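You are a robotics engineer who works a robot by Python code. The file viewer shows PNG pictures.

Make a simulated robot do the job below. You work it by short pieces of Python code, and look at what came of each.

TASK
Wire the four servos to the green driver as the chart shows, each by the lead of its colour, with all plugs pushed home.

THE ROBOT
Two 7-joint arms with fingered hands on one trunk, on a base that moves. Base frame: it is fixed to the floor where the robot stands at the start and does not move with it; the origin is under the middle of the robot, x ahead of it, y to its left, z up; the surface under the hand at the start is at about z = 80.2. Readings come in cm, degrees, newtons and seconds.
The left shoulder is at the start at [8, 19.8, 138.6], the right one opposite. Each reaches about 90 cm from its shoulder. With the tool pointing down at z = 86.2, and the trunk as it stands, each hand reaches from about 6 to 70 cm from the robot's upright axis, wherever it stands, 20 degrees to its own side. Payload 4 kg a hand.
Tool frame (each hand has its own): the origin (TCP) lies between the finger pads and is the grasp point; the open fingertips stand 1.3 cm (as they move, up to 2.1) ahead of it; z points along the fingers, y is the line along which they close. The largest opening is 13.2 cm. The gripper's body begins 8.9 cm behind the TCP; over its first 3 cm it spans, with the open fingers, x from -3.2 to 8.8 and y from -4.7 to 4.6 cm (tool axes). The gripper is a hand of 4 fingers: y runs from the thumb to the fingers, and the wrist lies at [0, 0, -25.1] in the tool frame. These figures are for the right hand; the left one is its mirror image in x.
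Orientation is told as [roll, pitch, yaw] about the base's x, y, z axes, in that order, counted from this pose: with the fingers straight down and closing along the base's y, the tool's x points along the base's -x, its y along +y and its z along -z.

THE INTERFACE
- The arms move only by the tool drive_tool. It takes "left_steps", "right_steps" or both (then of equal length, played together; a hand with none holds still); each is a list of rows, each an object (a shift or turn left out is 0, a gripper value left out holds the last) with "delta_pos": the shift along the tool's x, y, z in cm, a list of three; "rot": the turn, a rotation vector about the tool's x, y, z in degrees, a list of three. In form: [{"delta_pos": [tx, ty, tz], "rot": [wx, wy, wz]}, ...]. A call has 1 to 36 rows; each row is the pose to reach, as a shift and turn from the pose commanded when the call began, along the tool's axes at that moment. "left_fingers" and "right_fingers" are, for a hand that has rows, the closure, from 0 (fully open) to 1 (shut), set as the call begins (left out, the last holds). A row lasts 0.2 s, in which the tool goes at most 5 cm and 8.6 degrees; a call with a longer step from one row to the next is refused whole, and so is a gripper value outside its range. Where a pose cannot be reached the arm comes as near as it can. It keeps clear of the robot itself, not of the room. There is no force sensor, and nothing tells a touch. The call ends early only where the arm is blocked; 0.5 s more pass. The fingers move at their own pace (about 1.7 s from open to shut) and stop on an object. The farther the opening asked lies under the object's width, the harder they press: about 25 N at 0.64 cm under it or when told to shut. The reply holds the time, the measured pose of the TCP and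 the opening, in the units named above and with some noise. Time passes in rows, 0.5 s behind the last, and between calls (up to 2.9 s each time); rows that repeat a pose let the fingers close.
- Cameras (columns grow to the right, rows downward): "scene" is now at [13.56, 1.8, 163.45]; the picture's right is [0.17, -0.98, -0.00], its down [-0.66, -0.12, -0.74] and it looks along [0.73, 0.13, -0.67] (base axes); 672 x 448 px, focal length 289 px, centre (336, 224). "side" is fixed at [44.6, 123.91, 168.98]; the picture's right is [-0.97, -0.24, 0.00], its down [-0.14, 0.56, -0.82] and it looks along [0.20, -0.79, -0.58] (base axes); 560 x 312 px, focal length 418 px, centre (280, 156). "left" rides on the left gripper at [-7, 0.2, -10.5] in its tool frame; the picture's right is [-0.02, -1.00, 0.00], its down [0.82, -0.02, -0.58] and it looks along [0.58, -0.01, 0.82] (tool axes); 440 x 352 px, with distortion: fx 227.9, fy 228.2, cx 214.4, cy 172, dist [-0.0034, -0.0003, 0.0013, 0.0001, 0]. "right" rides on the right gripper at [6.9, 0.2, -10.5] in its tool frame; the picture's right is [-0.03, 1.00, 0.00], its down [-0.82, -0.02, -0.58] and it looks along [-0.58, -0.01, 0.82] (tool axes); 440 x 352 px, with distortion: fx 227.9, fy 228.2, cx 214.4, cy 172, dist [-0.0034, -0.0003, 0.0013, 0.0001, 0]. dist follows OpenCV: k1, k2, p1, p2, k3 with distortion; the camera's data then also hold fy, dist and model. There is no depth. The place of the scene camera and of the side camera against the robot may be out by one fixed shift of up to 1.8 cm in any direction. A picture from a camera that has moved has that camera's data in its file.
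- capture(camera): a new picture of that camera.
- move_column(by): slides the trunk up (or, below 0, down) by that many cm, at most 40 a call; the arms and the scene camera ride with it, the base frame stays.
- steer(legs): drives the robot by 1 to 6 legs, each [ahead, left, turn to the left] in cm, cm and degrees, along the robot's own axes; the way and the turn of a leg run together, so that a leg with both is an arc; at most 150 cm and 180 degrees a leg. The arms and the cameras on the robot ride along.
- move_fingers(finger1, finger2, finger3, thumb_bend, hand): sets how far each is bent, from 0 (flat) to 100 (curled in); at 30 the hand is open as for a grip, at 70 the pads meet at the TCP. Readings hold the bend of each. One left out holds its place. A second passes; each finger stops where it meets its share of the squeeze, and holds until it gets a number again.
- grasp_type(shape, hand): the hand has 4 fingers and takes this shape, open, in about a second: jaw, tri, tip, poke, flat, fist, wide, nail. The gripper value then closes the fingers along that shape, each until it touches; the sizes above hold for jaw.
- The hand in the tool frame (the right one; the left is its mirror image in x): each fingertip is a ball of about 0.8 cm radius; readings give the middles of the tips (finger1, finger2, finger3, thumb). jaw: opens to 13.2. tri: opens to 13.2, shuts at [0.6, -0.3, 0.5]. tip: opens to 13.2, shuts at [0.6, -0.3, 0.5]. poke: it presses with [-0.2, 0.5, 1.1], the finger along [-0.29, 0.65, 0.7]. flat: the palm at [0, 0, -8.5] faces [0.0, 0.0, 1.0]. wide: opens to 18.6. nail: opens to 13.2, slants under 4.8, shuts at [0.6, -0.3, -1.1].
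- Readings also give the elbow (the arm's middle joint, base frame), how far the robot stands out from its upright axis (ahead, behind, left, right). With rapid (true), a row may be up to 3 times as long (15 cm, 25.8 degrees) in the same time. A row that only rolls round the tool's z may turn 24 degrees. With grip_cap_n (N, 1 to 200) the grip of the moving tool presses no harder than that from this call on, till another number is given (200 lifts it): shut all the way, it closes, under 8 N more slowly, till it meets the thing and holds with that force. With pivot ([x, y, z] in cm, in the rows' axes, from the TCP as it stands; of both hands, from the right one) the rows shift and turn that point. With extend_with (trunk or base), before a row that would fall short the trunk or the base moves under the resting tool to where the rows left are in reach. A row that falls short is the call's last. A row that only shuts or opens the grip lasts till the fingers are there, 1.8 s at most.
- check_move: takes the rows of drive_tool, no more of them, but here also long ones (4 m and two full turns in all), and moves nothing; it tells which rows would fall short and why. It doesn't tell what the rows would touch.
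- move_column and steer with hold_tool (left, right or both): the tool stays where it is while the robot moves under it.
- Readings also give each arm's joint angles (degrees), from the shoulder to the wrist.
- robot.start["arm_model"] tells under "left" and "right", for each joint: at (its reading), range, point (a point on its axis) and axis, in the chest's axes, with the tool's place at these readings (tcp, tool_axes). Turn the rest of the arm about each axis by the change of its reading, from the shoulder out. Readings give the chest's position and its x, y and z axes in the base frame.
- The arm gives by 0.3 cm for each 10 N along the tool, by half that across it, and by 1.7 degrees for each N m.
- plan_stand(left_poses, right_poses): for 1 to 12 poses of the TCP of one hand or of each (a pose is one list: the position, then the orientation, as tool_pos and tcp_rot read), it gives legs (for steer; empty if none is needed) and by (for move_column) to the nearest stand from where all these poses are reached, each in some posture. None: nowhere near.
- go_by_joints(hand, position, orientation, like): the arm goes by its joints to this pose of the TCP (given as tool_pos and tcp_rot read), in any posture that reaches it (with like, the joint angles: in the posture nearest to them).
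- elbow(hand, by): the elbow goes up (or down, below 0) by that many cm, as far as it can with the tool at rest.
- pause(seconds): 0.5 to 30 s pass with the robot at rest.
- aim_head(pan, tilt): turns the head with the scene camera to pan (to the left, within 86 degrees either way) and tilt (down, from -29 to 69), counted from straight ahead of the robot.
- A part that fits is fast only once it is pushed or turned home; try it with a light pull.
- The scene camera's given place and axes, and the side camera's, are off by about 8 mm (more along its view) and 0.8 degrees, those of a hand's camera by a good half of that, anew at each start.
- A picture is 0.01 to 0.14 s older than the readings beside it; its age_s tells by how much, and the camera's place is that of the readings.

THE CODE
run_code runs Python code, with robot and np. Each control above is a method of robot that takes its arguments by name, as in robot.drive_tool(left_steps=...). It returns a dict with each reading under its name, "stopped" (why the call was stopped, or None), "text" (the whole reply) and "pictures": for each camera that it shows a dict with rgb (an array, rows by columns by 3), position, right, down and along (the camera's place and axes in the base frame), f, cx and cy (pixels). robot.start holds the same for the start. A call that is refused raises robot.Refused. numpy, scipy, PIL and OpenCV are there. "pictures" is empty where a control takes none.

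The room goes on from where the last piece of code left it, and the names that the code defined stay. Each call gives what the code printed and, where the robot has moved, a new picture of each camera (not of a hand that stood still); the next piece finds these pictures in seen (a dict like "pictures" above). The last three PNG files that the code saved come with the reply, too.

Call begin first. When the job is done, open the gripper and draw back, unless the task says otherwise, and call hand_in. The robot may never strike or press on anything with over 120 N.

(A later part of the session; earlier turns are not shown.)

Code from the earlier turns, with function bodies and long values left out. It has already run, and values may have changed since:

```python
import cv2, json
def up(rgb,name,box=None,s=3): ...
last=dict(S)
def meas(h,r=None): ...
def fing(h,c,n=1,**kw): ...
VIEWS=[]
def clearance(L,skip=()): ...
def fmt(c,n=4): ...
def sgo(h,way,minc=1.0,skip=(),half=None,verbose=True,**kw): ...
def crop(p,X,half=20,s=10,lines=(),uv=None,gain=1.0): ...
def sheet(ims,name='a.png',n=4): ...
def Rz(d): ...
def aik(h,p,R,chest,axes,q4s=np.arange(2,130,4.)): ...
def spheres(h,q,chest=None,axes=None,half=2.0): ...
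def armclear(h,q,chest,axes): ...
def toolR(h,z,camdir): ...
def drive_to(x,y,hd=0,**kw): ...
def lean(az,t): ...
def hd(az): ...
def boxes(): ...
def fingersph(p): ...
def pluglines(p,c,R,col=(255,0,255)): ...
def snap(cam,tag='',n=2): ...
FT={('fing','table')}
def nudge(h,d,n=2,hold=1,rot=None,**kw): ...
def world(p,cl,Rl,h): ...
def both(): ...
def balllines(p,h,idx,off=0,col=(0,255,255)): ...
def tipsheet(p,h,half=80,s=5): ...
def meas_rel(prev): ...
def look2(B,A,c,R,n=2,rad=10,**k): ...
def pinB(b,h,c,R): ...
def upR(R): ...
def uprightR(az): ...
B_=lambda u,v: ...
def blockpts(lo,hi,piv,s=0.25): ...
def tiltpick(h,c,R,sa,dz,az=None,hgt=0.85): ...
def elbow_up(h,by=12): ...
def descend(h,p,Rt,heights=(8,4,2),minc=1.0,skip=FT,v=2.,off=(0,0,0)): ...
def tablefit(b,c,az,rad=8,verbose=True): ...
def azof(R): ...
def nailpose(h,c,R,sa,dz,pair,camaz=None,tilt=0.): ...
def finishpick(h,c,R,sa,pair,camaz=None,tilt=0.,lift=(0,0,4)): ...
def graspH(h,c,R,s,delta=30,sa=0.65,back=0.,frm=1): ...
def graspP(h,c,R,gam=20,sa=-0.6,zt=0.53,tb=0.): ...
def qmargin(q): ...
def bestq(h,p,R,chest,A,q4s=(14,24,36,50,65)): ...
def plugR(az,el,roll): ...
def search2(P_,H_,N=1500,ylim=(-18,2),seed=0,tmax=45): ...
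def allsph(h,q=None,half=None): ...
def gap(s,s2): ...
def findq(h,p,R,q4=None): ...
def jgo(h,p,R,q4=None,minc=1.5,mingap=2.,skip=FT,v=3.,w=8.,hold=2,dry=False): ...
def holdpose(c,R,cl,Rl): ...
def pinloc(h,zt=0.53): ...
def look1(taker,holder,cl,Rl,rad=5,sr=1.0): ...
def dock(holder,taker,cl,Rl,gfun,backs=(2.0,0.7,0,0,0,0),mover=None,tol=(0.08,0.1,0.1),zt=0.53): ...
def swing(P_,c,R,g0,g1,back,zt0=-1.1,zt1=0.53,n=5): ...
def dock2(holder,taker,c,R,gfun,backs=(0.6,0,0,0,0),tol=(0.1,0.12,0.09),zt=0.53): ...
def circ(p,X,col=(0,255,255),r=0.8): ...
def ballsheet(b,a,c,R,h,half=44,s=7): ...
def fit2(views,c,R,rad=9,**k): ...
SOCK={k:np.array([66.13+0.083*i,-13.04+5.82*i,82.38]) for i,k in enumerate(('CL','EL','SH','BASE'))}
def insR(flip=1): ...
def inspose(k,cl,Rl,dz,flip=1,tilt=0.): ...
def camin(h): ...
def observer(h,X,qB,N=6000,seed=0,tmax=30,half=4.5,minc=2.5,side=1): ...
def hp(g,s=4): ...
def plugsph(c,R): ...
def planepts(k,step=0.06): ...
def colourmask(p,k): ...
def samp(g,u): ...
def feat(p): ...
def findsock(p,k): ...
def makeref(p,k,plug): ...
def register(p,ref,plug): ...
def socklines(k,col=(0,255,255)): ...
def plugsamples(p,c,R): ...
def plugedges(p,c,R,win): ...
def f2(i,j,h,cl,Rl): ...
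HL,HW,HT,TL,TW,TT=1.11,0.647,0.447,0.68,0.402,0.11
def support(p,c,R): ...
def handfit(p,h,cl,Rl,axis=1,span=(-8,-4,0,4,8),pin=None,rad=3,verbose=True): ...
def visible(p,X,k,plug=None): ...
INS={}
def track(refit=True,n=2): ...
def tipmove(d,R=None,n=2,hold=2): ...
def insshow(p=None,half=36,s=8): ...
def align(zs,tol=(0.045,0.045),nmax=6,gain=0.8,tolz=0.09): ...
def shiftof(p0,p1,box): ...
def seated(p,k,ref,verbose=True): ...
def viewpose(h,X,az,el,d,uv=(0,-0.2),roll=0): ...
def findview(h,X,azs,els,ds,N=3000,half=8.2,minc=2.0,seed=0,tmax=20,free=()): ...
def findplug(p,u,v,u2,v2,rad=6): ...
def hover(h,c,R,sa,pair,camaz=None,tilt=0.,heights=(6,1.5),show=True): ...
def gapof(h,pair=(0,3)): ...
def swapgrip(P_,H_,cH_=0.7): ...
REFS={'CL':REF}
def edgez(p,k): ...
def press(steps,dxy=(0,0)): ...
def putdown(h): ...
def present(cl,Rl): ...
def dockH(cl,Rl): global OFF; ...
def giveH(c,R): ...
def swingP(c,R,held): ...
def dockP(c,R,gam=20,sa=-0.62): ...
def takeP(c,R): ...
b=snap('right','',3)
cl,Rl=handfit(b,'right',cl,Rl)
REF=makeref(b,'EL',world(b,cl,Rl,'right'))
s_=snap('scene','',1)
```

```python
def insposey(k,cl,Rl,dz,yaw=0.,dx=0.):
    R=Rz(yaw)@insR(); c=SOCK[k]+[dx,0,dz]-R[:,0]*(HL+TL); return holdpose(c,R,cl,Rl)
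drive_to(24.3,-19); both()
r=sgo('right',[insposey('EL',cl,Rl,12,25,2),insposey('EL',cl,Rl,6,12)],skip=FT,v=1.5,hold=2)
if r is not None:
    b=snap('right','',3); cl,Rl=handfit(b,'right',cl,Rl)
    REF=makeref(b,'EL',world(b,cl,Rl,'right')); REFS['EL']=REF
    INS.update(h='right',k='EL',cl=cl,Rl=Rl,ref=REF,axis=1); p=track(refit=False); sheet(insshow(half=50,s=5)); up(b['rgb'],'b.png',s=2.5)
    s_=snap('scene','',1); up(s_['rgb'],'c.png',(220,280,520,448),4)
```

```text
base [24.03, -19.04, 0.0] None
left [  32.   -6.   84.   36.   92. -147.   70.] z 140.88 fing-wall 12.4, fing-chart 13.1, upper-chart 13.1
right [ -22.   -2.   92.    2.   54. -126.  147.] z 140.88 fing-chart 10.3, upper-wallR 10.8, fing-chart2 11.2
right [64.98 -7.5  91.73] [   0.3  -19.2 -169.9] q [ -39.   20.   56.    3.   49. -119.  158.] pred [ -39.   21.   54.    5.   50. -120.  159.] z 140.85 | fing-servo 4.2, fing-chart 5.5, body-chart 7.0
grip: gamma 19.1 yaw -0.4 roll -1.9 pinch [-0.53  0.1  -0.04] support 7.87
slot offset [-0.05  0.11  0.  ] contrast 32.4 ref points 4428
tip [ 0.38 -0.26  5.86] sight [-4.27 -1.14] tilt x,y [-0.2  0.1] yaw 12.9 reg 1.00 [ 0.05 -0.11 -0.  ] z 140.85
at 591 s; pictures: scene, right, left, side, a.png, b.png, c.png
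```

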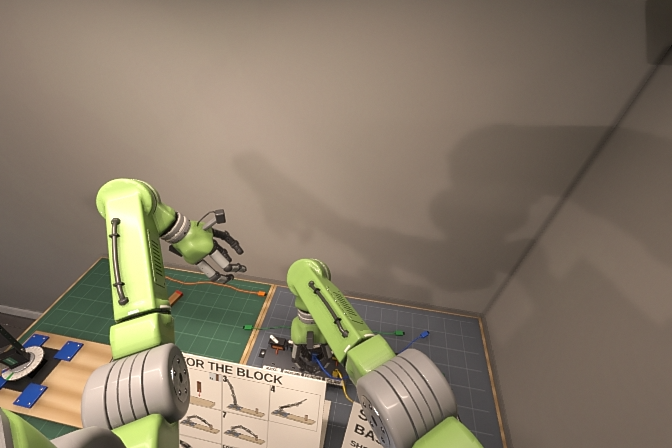

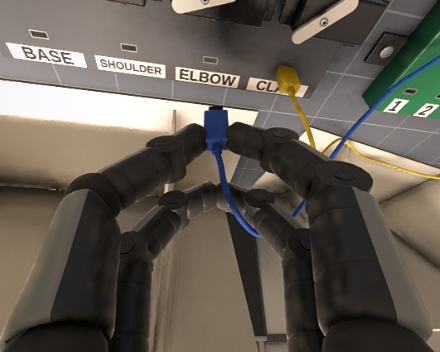

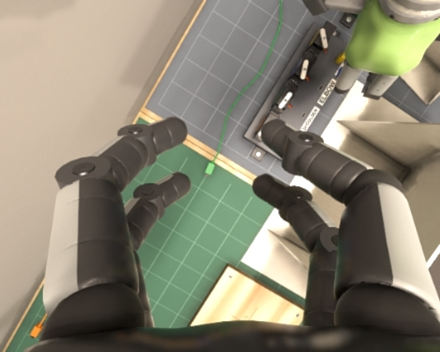

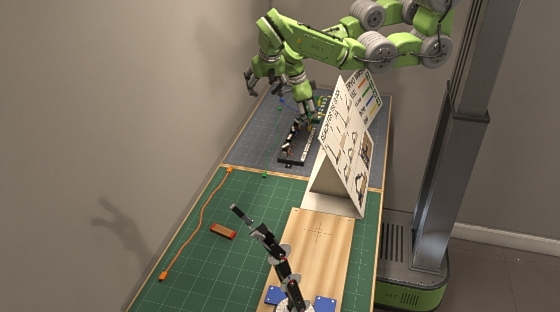

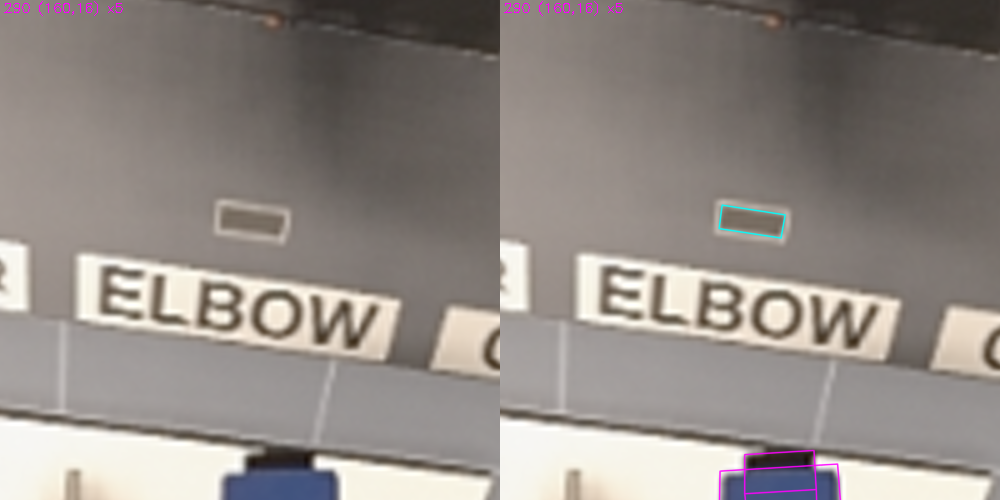

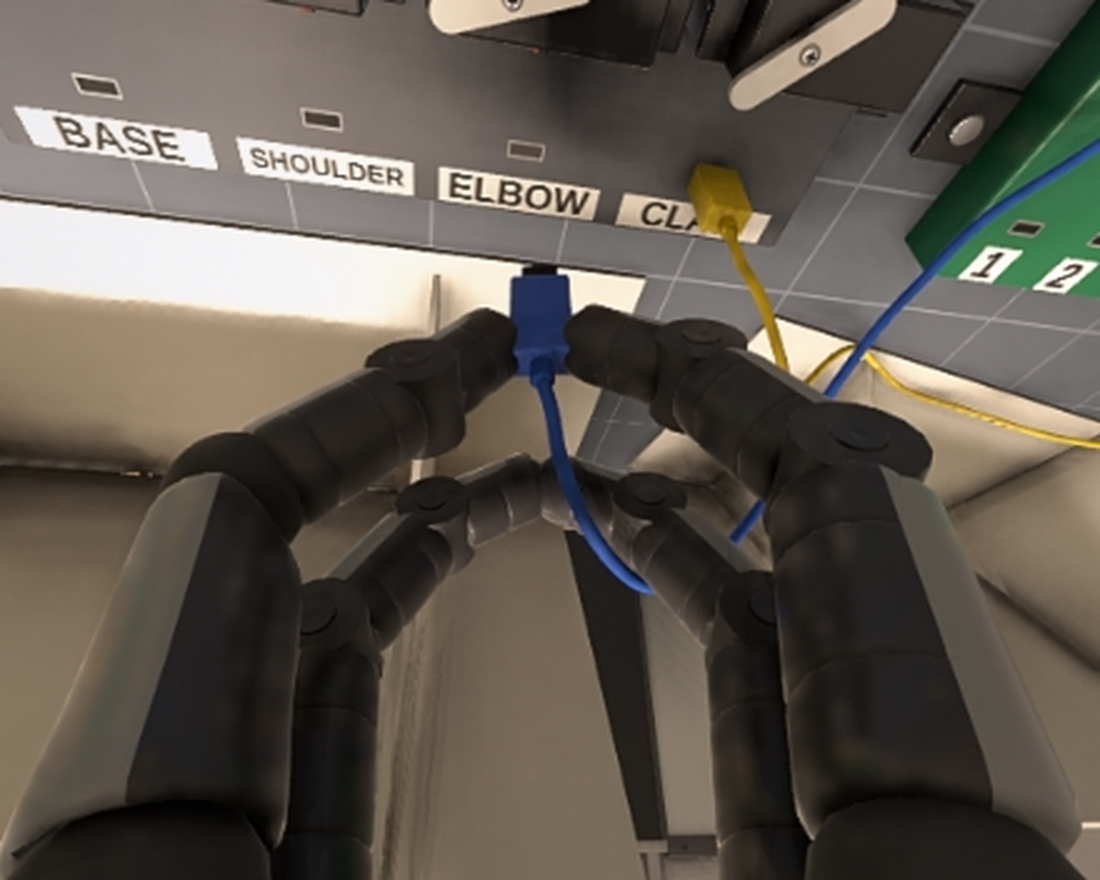

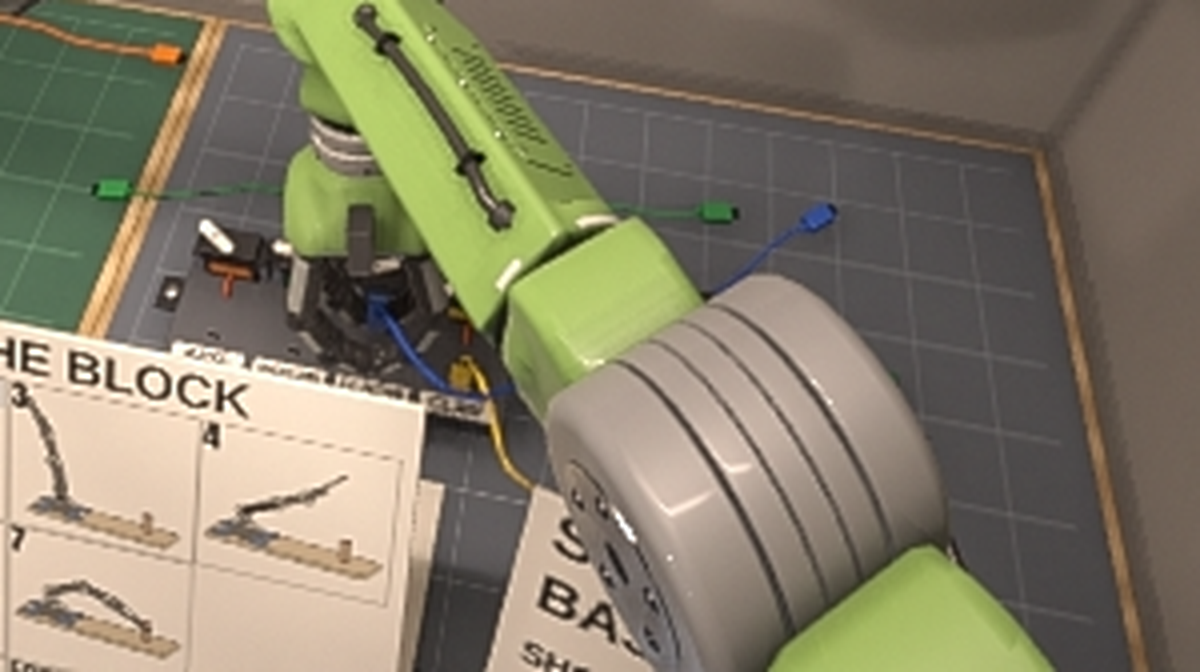

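```python
def clr(): print('  q',np.array(last['right_joint angles']).round(),fmt(clearance(spheres('right',last['right_joint angles'],half=1.3),FT),3))
tipmove(np.array([0,0,2.5])-INS['e'],Rz(3)@insR()); track(refit=False); clr()
b=snap('right','',3); cl,Rl=handfit(b,'right',cl,Rl); REF=makeref(b,INS['k'],world(b,cl,Rl,'right')); REFS[INS['k']]=REF; INS.update(cl=cl,Rl=Rl,ref=REF); track(refit=False); im=insshow(half=36,s=7)
tipmove(np.array([0,0,1.1])-INS['e'],insR()); track(refit=False)
tipmove(np.array([0,0,0.45])-INS['e'],insR()); track(refit=False); im+=insshow(half=24,s=10); clr()
sheet(im,'d.png')
```

```text
tip [-0.03  0.1   2.49] sight [-2.04  0.08] tilt x,y [-0.2  0.3] yaw 2.9 reg 0.97 [-0.   -0.05 -0.03] z 140.85
  q [ -38.   21.   51.    4.   48. -111.  162.] fing-servo 3.0, fing-chart 4.1, fore-chart 5.3
grip: gamma 18.5 yaw -0.3 roll -1.9 pinch [-0.53  0.09 -0.04] support 7.68
slot offset [-0.02  0.06  0.  ] contrast 37.9 ref points 4572
tip [-0.03  0.09  2.52] sight [-2.07  0.06] tilt x,y [-0.8  0.2] yaw 3.0 reg 1.00 [ 0.02 -0.06 -0.  ] z 140.85
tip [ 0.15 -0.07  1.1 ] sight [-0.71 -0.03] tilt x,y [0.2 0.3] yaw -0.2 reg 0.98 [ 0.   -0.07 -0.02] z 140.85
tip [ 0.05 -0.03  0.45] sight [-0.3  -0.03] tilt x,y [ 0.2 -0.6] yaw -0.1 reg 0.97 [-0.02  0.03 -0.16] z 140.85
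  q [ -38.   21.   47.    5.   45. -106.  163.] fing-servo 2.1, fing-chart 3.6, fore-chart 4.0
at 595 s; pictures: scene, right, side
```

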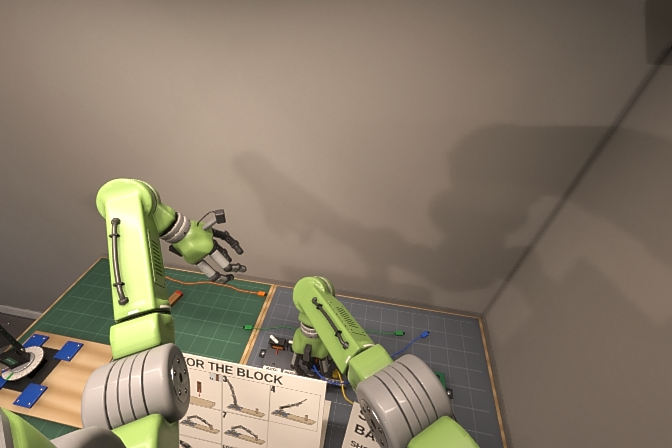

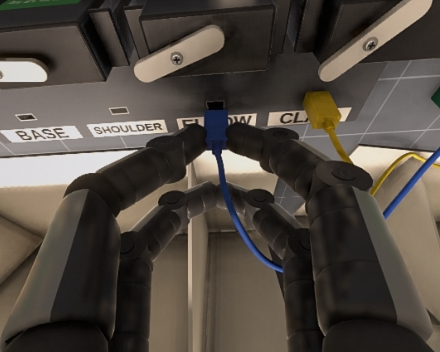

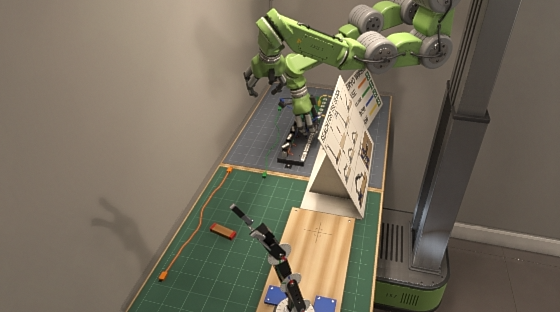

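```python
im=insshow(half=22,s=10)
tipmove(np.array([0.02,0,0.12])-INS['e'],n=1); track(refit=False); im+=insshow(half=22,s=10)
sheet(im,'c.png')
```

```text
tip [0.05 0.05 0.24] sight [-0.14  0.06] tilt x,y [ 0.2 -0.5] yaw -0.1 reg 0.98 [-0.03  0.03 -0.  ] z 140.85
at 596 s; pictures: scene, side, c.png
```

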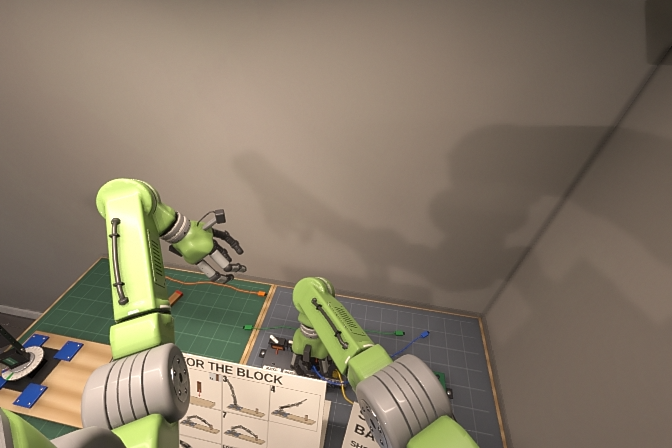

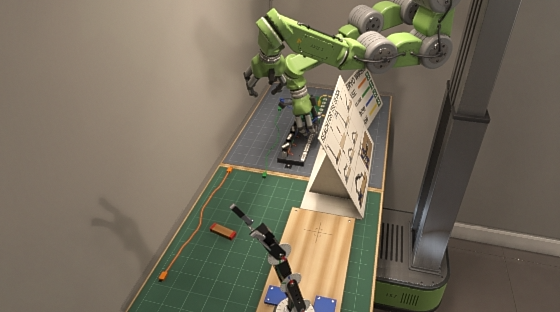

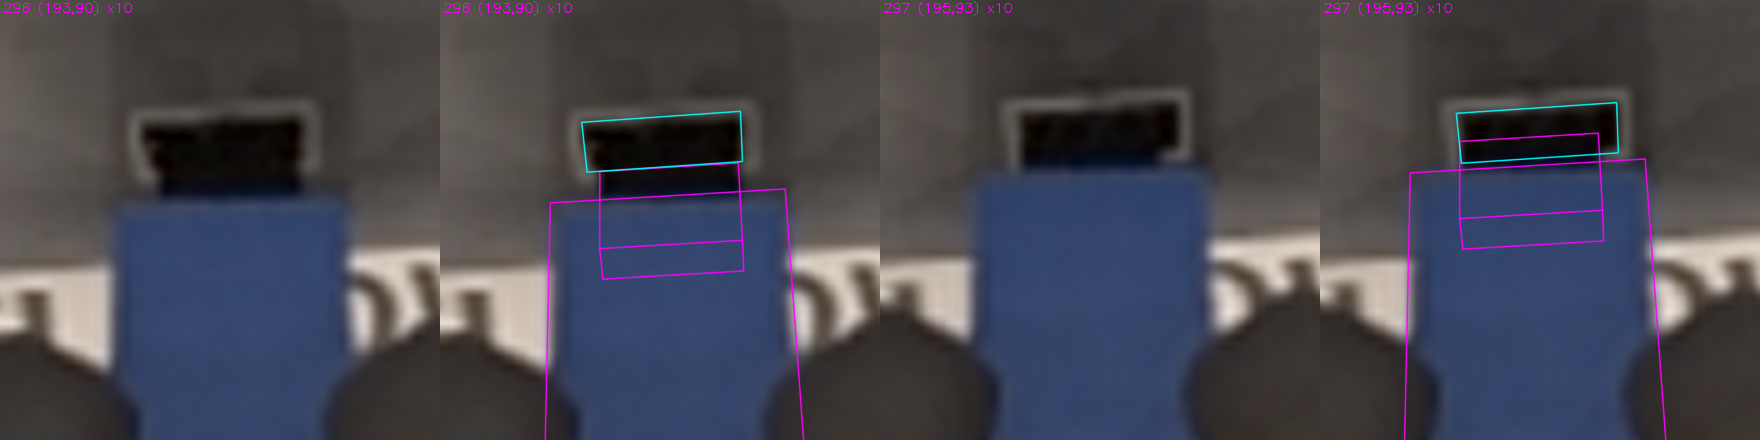

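```python
def feed(steps,x0=0.02,gain=0.7,show=True):
    im=[]
    for s in steps:
        e=INS['e']; tipmove([np.clip((x0-e[0])*gain,-.15,.15),np.clip(-e[1]*gain,-.15,.15),-s],n=2); p=track(refit=False); print('   edges',edgez(p,INS['k']) if INS['e'][2]<-0.15 else '')
        im+=insshow(half=22,s=7)
    if show: sheet(im,'a.png',n=6)
feed([0.15,0.15,0.15])
```

```text
tip [0.03 0.02 0.07] sight [-0.03  0.02] tilt x,y [ 0.2 -0.5] yaw -0.1 reg 0.98 [0.04 0.01 0.  ] z 140.85
   edges 
tip [-0.05  0.01 -0.13] sight [0.05 0.01] tilt x,y [ 0.2 -0.5] yaw -0.1 reg 0.97 [-0.04 -0.11 -0.07] z 140.85
   edges 
tip [ 0.09 -0.01 -0.28] sight [ 0.31 -0.02] tilt x,y [ 0.3 -0.5] yaw -0.1 reg 0.97 [-0.02 -0.15 -0.14] z 140.85
   edges [0.23 0.43]
at 598 s; pictures: scene, right, side, a.png
```

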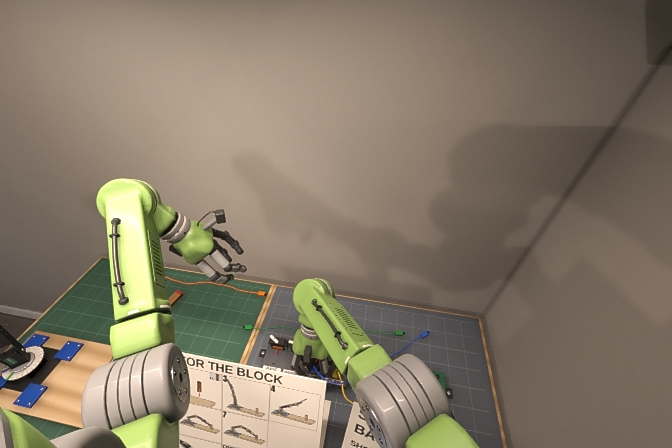

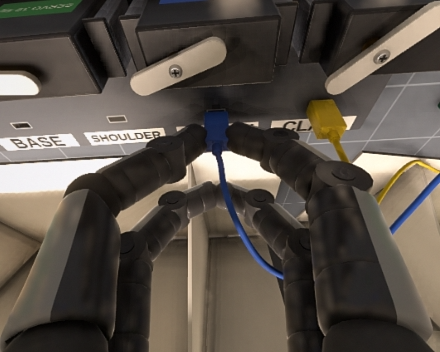

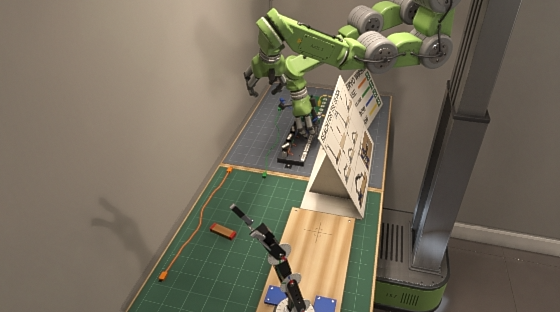

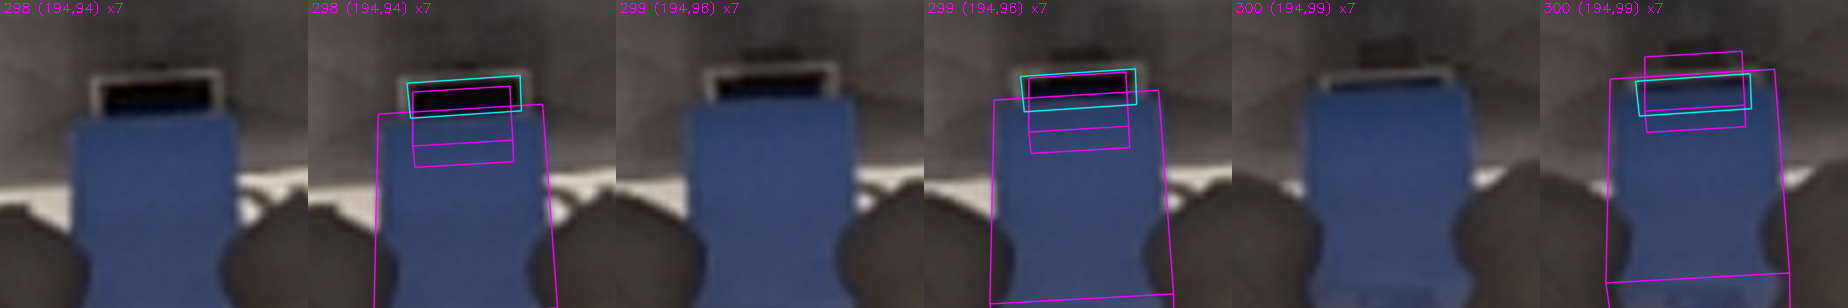

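```python
feed([0.2,0.2,0.2],x0=0.0); clr()
```

```text
tip [ 0.02  0.05 -0.36] sight [0.3  0.05] tilt x,y [ 0.3 -0.5] yaw -0.1 reg 0.97 [-0.02 -0.05 -0.06] z 140.85
   edges [0.22 0.45]
tip [-0.03  0.02 -0.45] sight [0.33 0.01] tilt x,y [ 0.  -0.2] yaw 0.0 reg 0.97 [ 0.07  0.01 -0.12] z 140.85
   edges [0.22 0.44]
tip [-0.13  0.02 -0.62] sight [0.36 0.  ] tilt x,y [ 0.  -0.2] yaw -0.0 reg 0.96 [ 0.13 -0.1  -0.03] z 140.85
   edges [0.25 0.36]
  q [ -38.   22.   44.    5.   44. -104.  162.] fing-servo 1.1, fing-chart 3.1, fore-chart 3.5
at 601 s; pictures: scene, right, side, a.png
```

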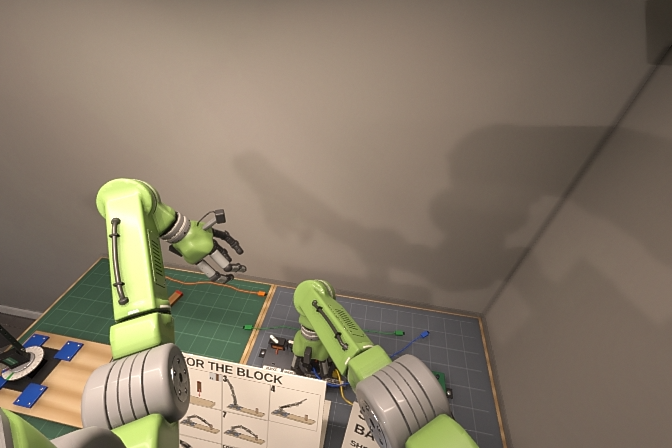

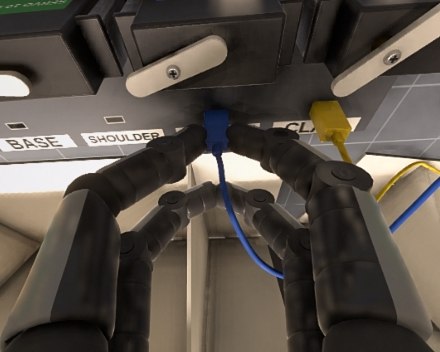

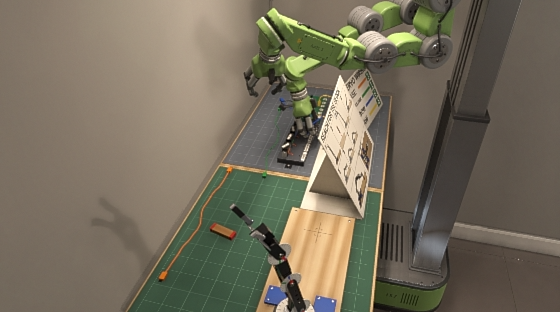

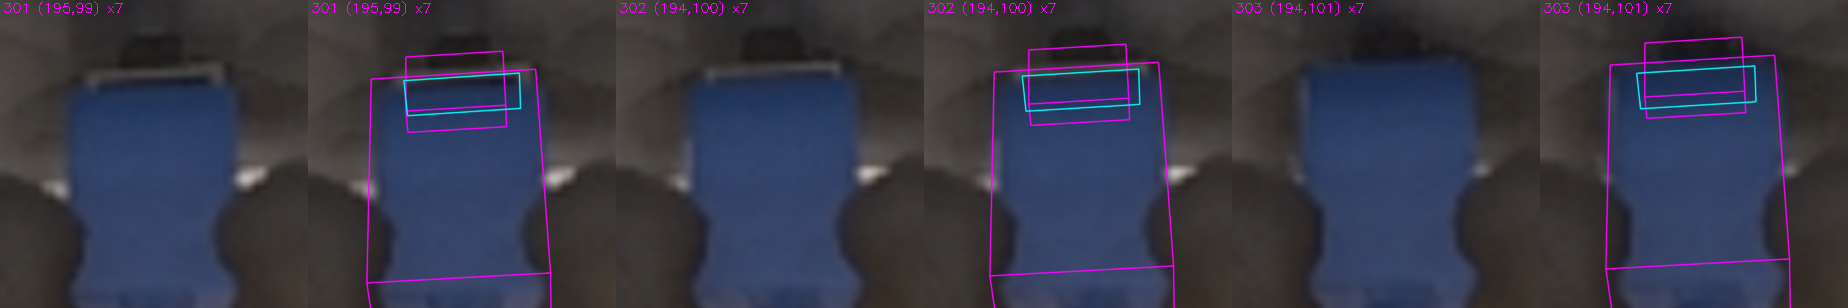

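```python
feed([0.2,0.2,0.2],x0=0.0); clr()
```

```text
tip [-0.02  0.04 -0.76] sight [0.58 0.02] tilt x,y [ 0.1 -0.2] yaw -0.0 reg 0.98 [ 0.02 -0.11 -0.03] z 140.86
   edges [0.09 0.13]
tip [ 0.07  0.06 -0.82] sight [0.71 0.04] tilt x,y [ 0.2 -0.2] yaw -0.1 reg 0.97 [ 0.03 -0.07  0.08] z 140.86
   edges [ 0.03 -0.02]
tip [ 0.08  0.05 -0.89] sight [0.77 0.03] tilt x,y [ 0.3 -0. ] yaw -0.1 reg 0.96 [ 0.13 -0.06 -0.1 ] z 140.79
   edges [ 0.03 -0.04]
  q [ -38.   23.   43.    6.   44. -104.  161.] fing-servo 0.7, fing-chart 3.0, fore-chart 3.3
at 604 s; pictures: scene, side, a.png
```

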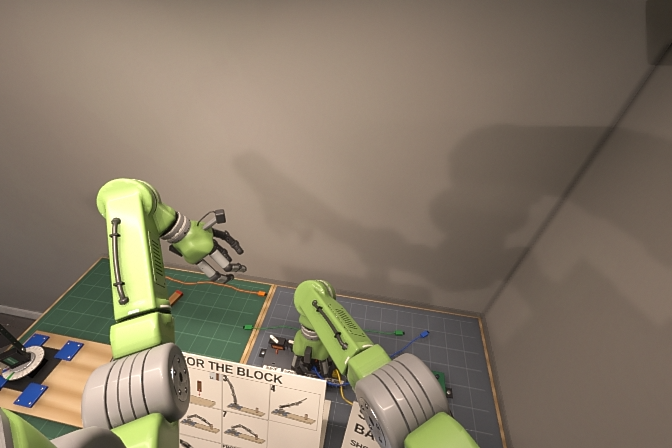

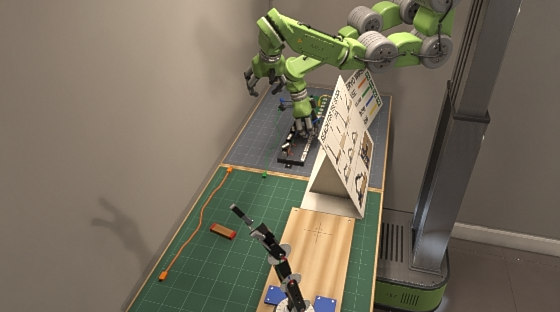

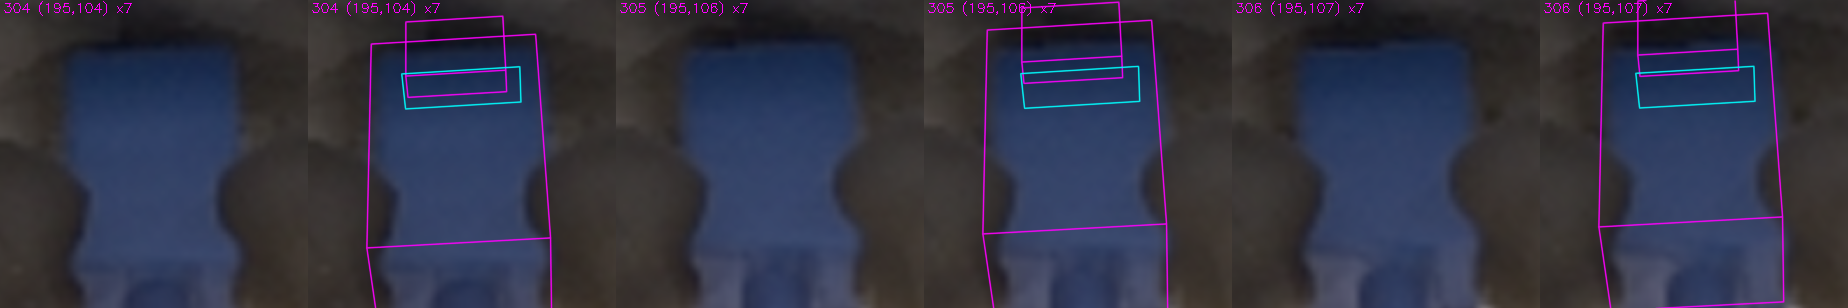

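```python
feed([0.18],x0=0.0,show=False); tipmove([0,0,0.45],n=2); p=track(refit=False); print(edgez(p,INS['k']))
def big(p,f=2): return cv2.resize(np.clip(255*(p['rgb']/255.)**(1/1.3),0,255).astype(np.uint8),None,fx=f,fy=f,interpolation=cv2.INTER_CUBIC)
def homeread(k,n=3):
    p=snap('right','',n); d,q=register(p,REFS[k],(SOCK[k]+[0,0,HL],insR())); print(k,'edges',edgez(p,k),'reg %.2f'%q); return p
fing('right',0.76); p=homeread('EL'); im=[big(p)]
nudge('right',[0,0,2],n=3); fing('right',0.55); p=homeread('EL'); im.append(big(p)); sheet(im,'b.png')
```

```text
tip [ 0.09  0.05 -0.97] sight [0.85 0.03] tilt x,y [ 0.4 -0. ] yaw -0.0 reg 0.97 [-0.03 -0.07 -0.07] z 140.79
   edges [ 0.03 -0.07]
tip [ 0.05  0.03 -0.9 ] sight [0.75 0.01] tilt x,y [0.1 0. ] yaw 0.0 reg 0.96 [-0.04 -0.09 -0.12] z 140.93
[0.01 0.18]
EL edges [0.04 0.55] reg 0.97
EL edges [-0.38 -0.13] reg 0.98
at 610 s; pictures: scene, right, side, b.png
```

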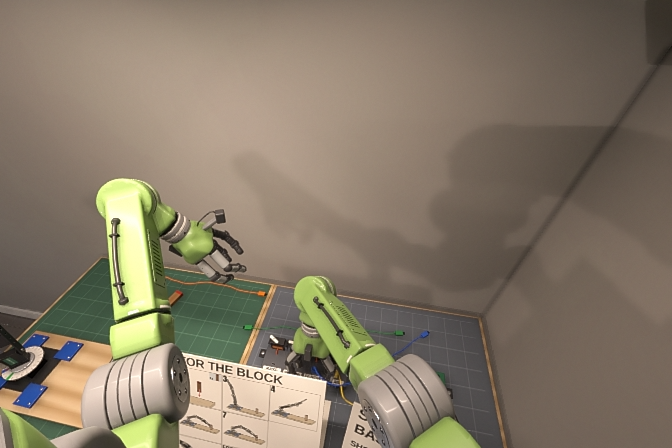

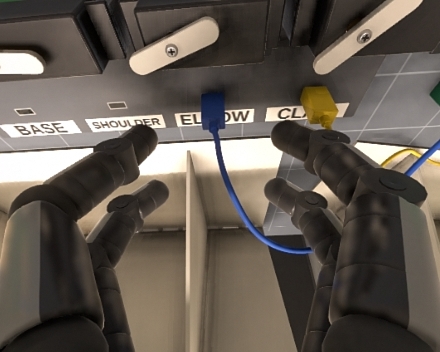

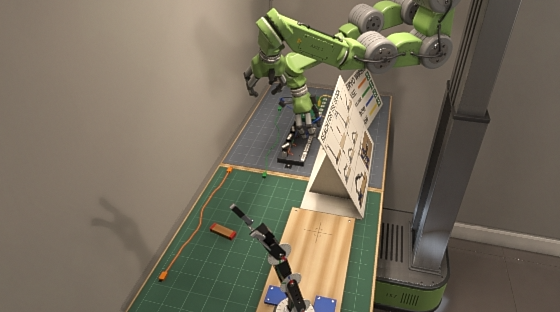

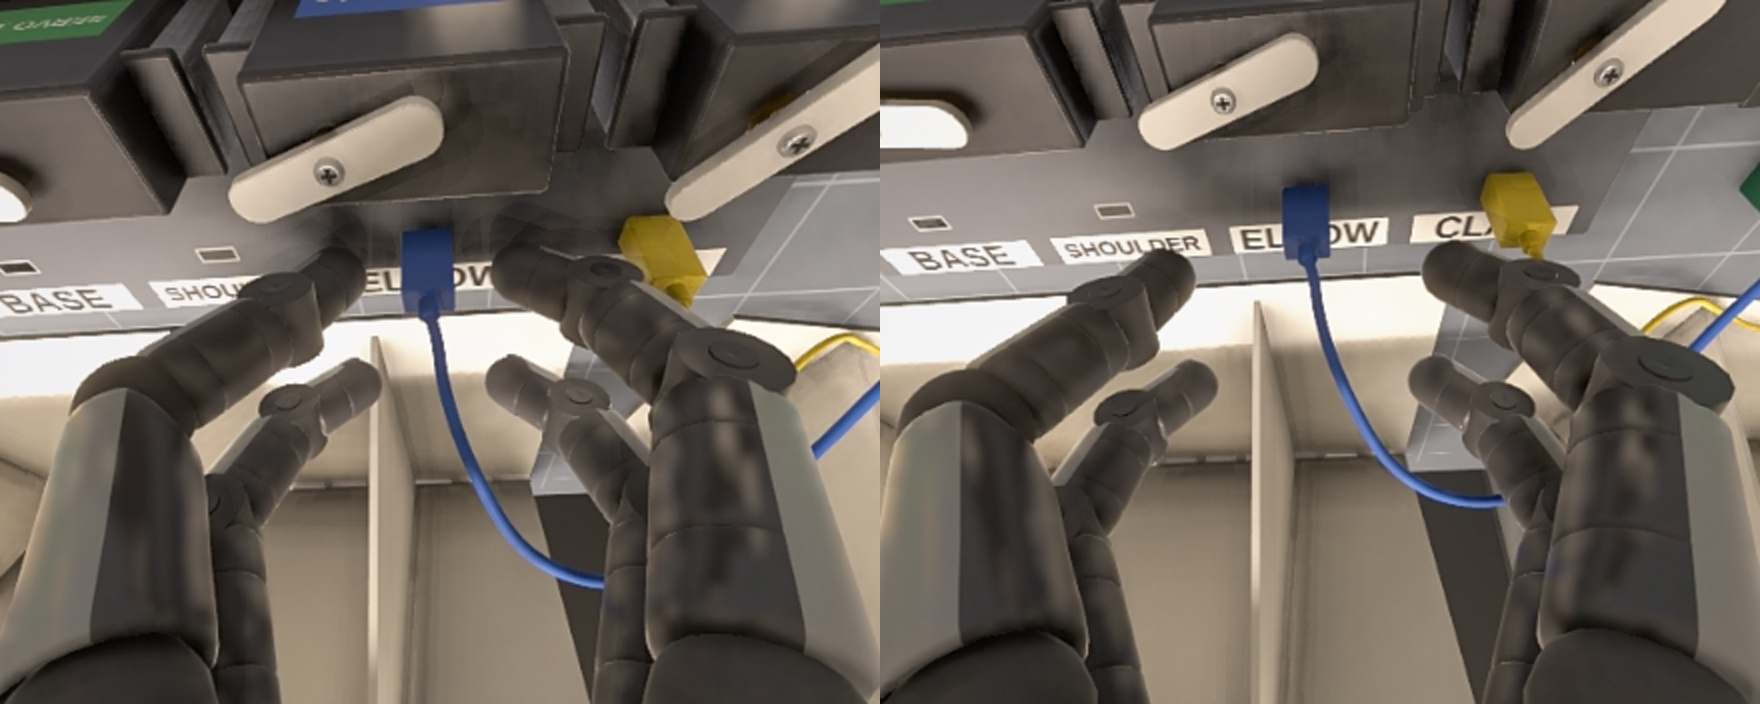

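```python
def homeshow(p,k,half=18,s=12):
    return [crop(p,SOCK[k]+[0,0,1],half,s,gain=1.7),crop(p,SOCK[k]+[0,0,1],half,s,[pluglines(p,SOCK[k]+[0,0,HL],insR())],gain=1.7)]
im=homeshow(p,'EL')
pp,Rt=meas('right'); sgo('right',[(pp+[1,0,3],Rz(8)@Rt),(pp+[3,0,7],Rz(22)@Rt)],skip=FT,v=1.5,hold=2)
p=homeread('EL'); im+=homeshow(p,'EL'); sheet(im,'a.png'); up(big(p,1),'b.png',s=2)
```

```text
right [67.61 -7.06 93.45] [   0.4  -18.7 -161.1] q [ -39.   30.   48.    1.   47. -120.  150.] pred [ -39.   31.   47.    2.   47. -121.  151.] z 140.79 | fing-servo 4.9, fing-chart 7.3, body-chart 8.7
EL edges [ 0.04 -0.05] reg 0.94
at 611 s; pictures: scene, right, side, a.png, b.png
```

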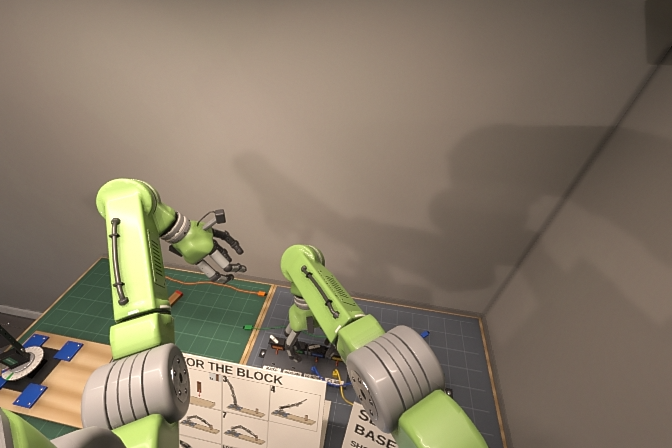

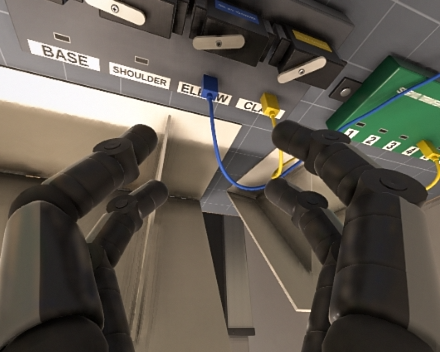

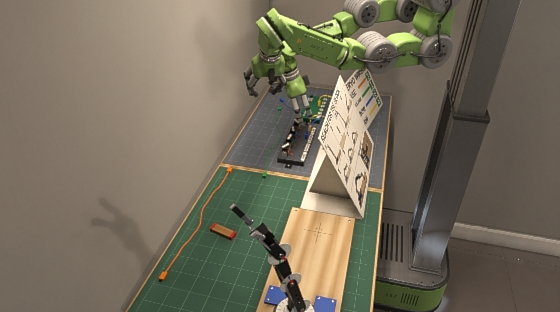

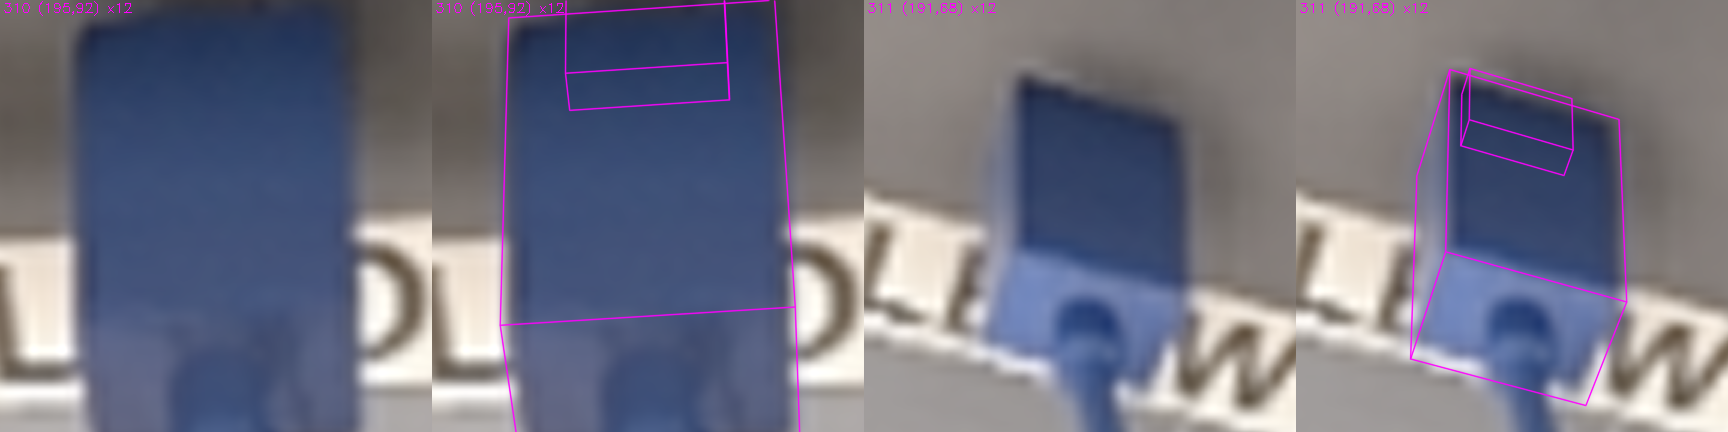

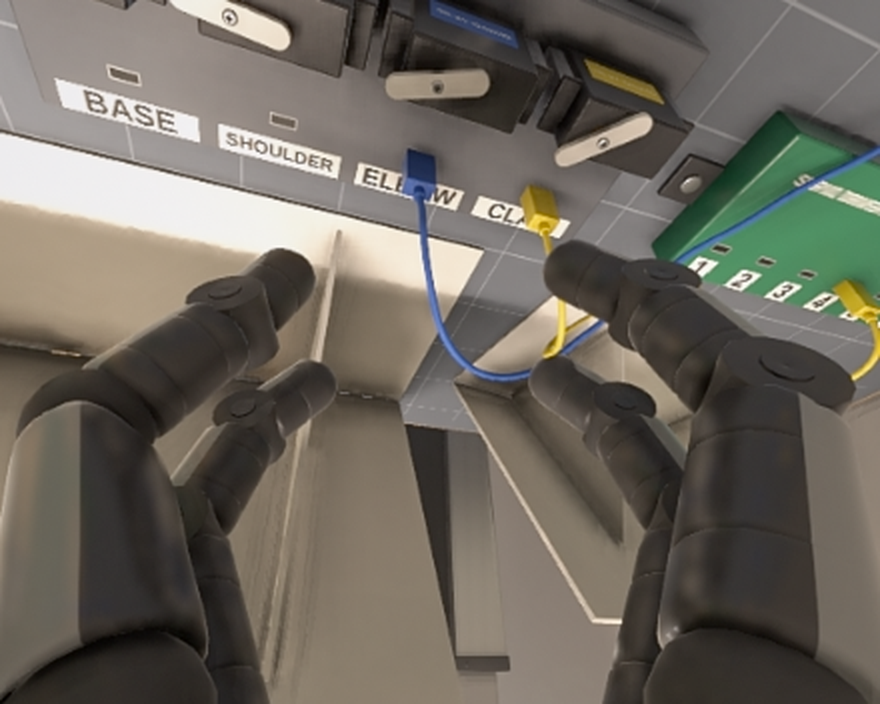

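```python
pp,Rt=meas('right'); sgo('right',[(pp+[2,-3,5],Rz(15)@Rt)],skip=FT,v=2.)
r=jgo('right',[75,-38,97],toolR('right',lean(0,3),hd(110)))
drive_to(28.1,-10); both()
b=snap('right','',2); up(b['rgb'],'a.png',s=2.5); s_=snap('scene','',1); up(s_['rgb'],'c.png',(260,280,560,448),4)
```

```text
right [69.27 -9.99 98.78] [   0.7  -18.4 -145.8] q [ -38.   27.   59.    1.   49. -133.  142.] pred [ -37.   28.   56.    2.   49. -133.  142.] z 140.79 | fing-chart 8.7, body-chart 9.8, fing-servo 10.1
right [ 75.31 -38.13  96.89] err 0.4 q [  -1.   -8.   68.   44.   50. -135.   31.] plan [  -1.  -12.   88.   18.   41. -119.   21.] z 140.83 upper-wallR 10.8, fing-wall 11.5 | path fing-servo 9.3 gap 14.6
base [27.9, -9.98, 0.4] None
left [  32.   -6.   84.   36.   92. -147.   70.] z 140.75 fing-wall 7.9, cam-wall 10.5, body-wall 10.6
right [  -1.   -8.   68.   44.   50. -135.   31.] z 140.75 fing-wall 7.1, neck-wall 7.8, body-wall 8.2
at 617 s; pictures: scene, right, left, side, a.png, c.png
```

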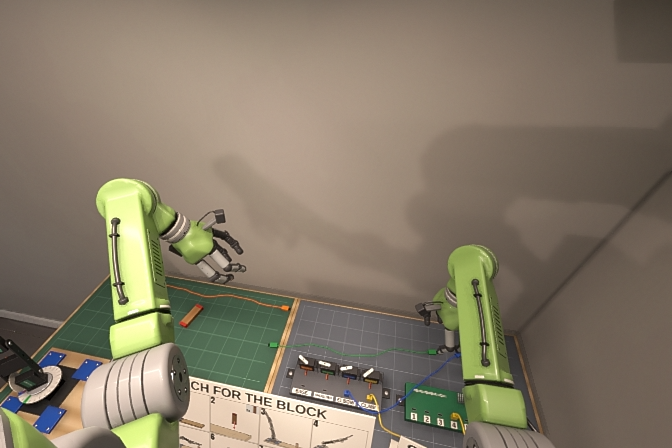

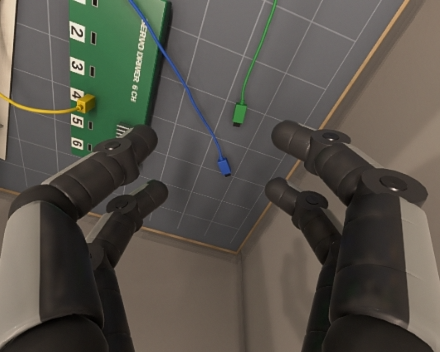

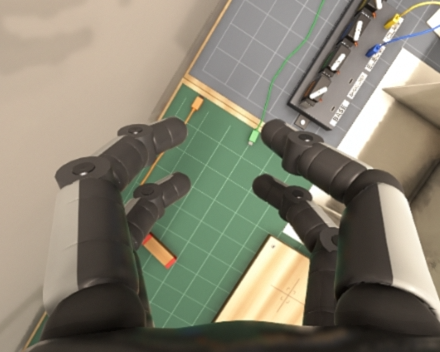

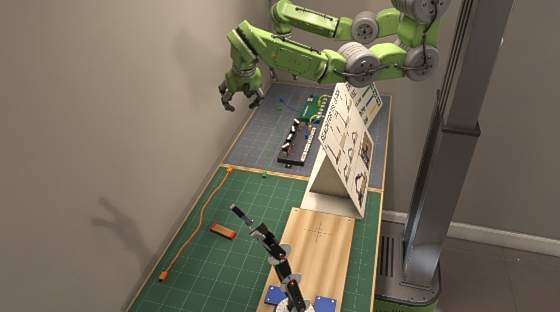

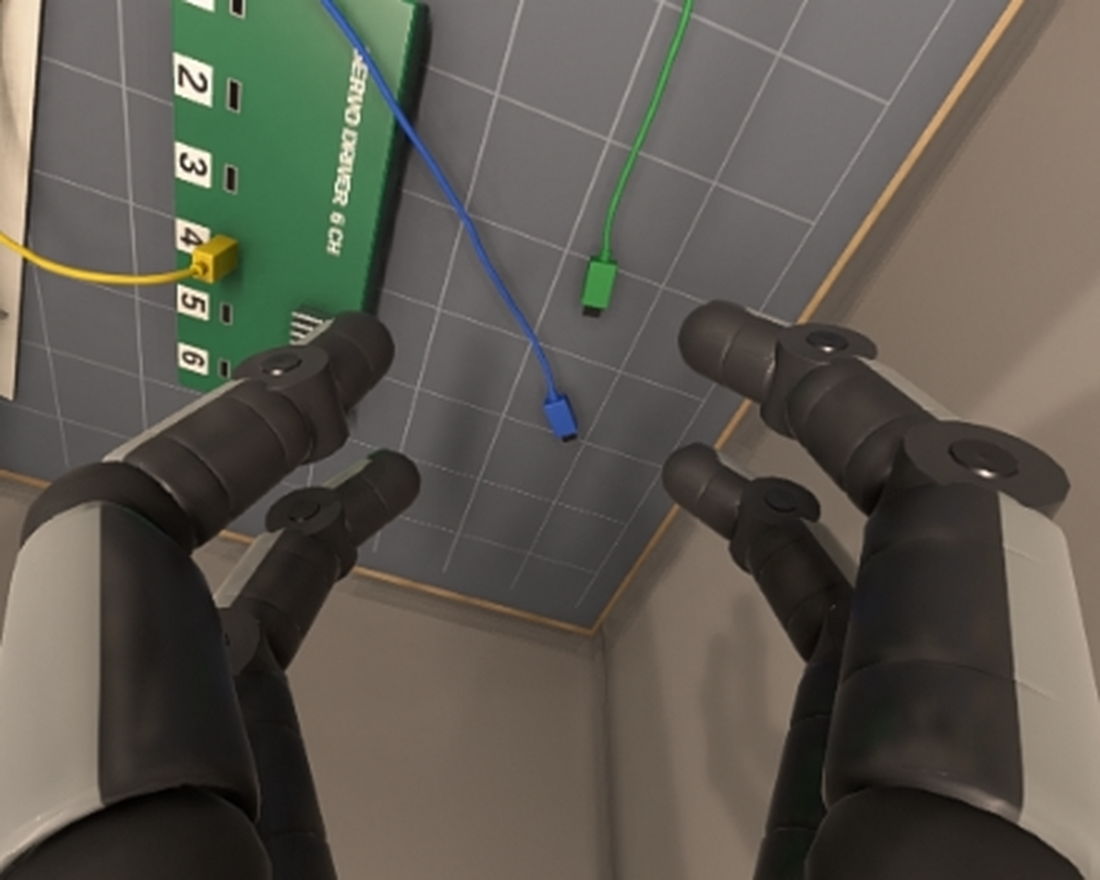

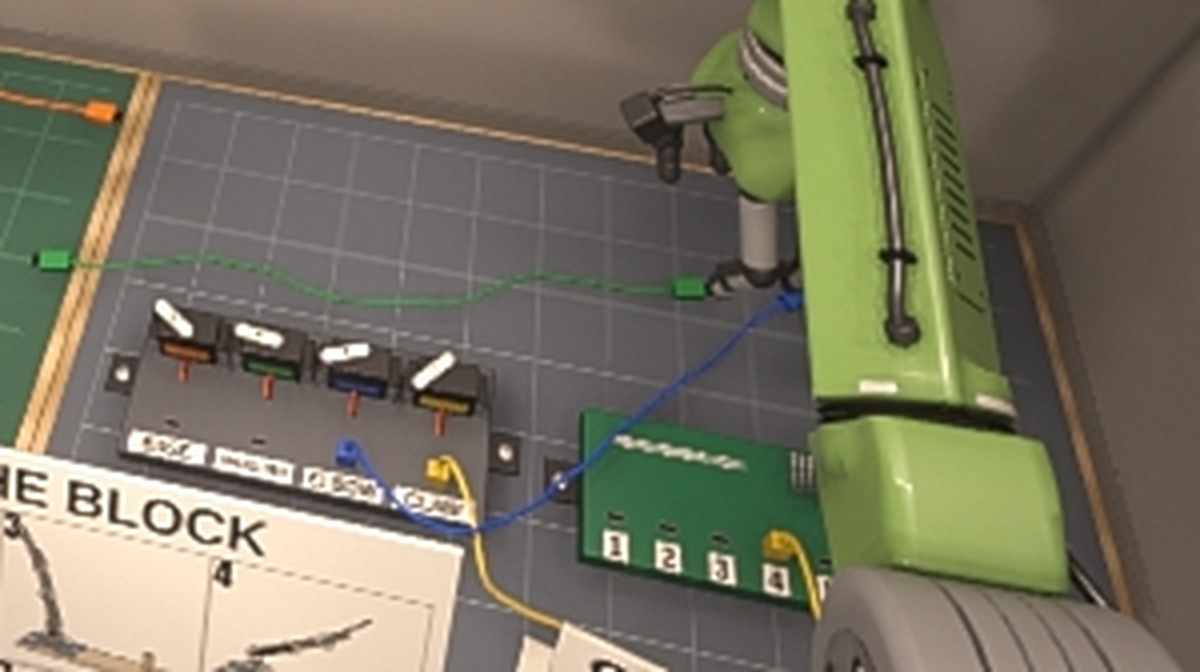

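```python
cB,RB=findplug(b,561/2.5-.5,414/2.5-.5,570/2.5-.5,438/2.5-.5); cG,RG=findplug(b,599/2.5-.5,283/2.5-.5,592/2.5-.5,311/2.5-.5); print(azof(RB),azof(RG))
v=[v for v in (VIEWS.values() if isinstance(VIEWS,dict) else VIEWS) if v.get('id')==240][0]
S_=fingersph(v); Sl=np.c_[(S_[:,:3]-v['right_p'])@v['right_R'],S_[:,3]]; NAILSPH=Sl
print(Sl[(Sl[:,0]>0)&(Sl[:,1]>0)&(Sl[:,2]>-6)].round(2).tolist())
for tilt in (3,8,14):
    p,Rt=nailpose('right',cB,RB,-0.68,-0.1,-1,azof(RB)+180,tilt); W=np.c_[Sl[:,:3]@Rt.T+p,Sl[:,3]]; print(tilt,gap(W,plugsph(cG,RG)))
```

```text
plug c [ 83.27 -38.01  80.7 ] axis [0.6, -0.8, -0.01] w [0.8, 0.6, -0.004] n [64] res [0.15] sd [0.03 0.02 0.04 2.33 1.1  0.75] off []
plug c [ 82.39 -30.27  80.69] axis [0.158, -0.987, -0.036] w [0.987, 0.158, -0.02] n [65] res [0.23] sd [0.03 0.01 0.04 1.99 1.98 0.54] off []
-53.144443259987064 -80.9230656830732
[[1.81, 1.87, -1.08, 0.86], [1.81, 2.14, -1.09, 0.86], [1.81, 2.42, -1.11, 0.86], [1.81, 2.69, -1.12, 0.86], [1.81, 2.97, -1.13, 0.86], [1.81, 3.24, -1.14, 0.86], [1.81, 3.52, -1.15, 0.86], [1.81, 3.79, -1.17, 0.86], [1.81, 4.07, -1.18, 0.86], [1.81, 4.07, -1.18, 1.0], [1.81, 4.1, -1.57, 1.0], [1.81, 4.13, -1.96, 1.0], [1.81, 4.16, -2.35, 1.0], [1.81, 4.18, -2.74, 1.0], [1.81, 4.21, -3.13, 1.0], [1.81, 4.24, -3.52, 1.0], [1.81, 4.27, -3.91, 1.0], [1.81, 4.3, -4.3, 1.0], [1.81, 4.3, -4.3, 1.2], [1.81, 4.18, -4.82, 1.2], [1.81, 4.06, -5.34, 1.2], [1.81, 3.93, -5.87, 1.2]]
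3 0.0046832158425721415
8 0.2081226357210818
14 0.5098284836762801
at 617 s; pictures: none, as the robot has not moved
```

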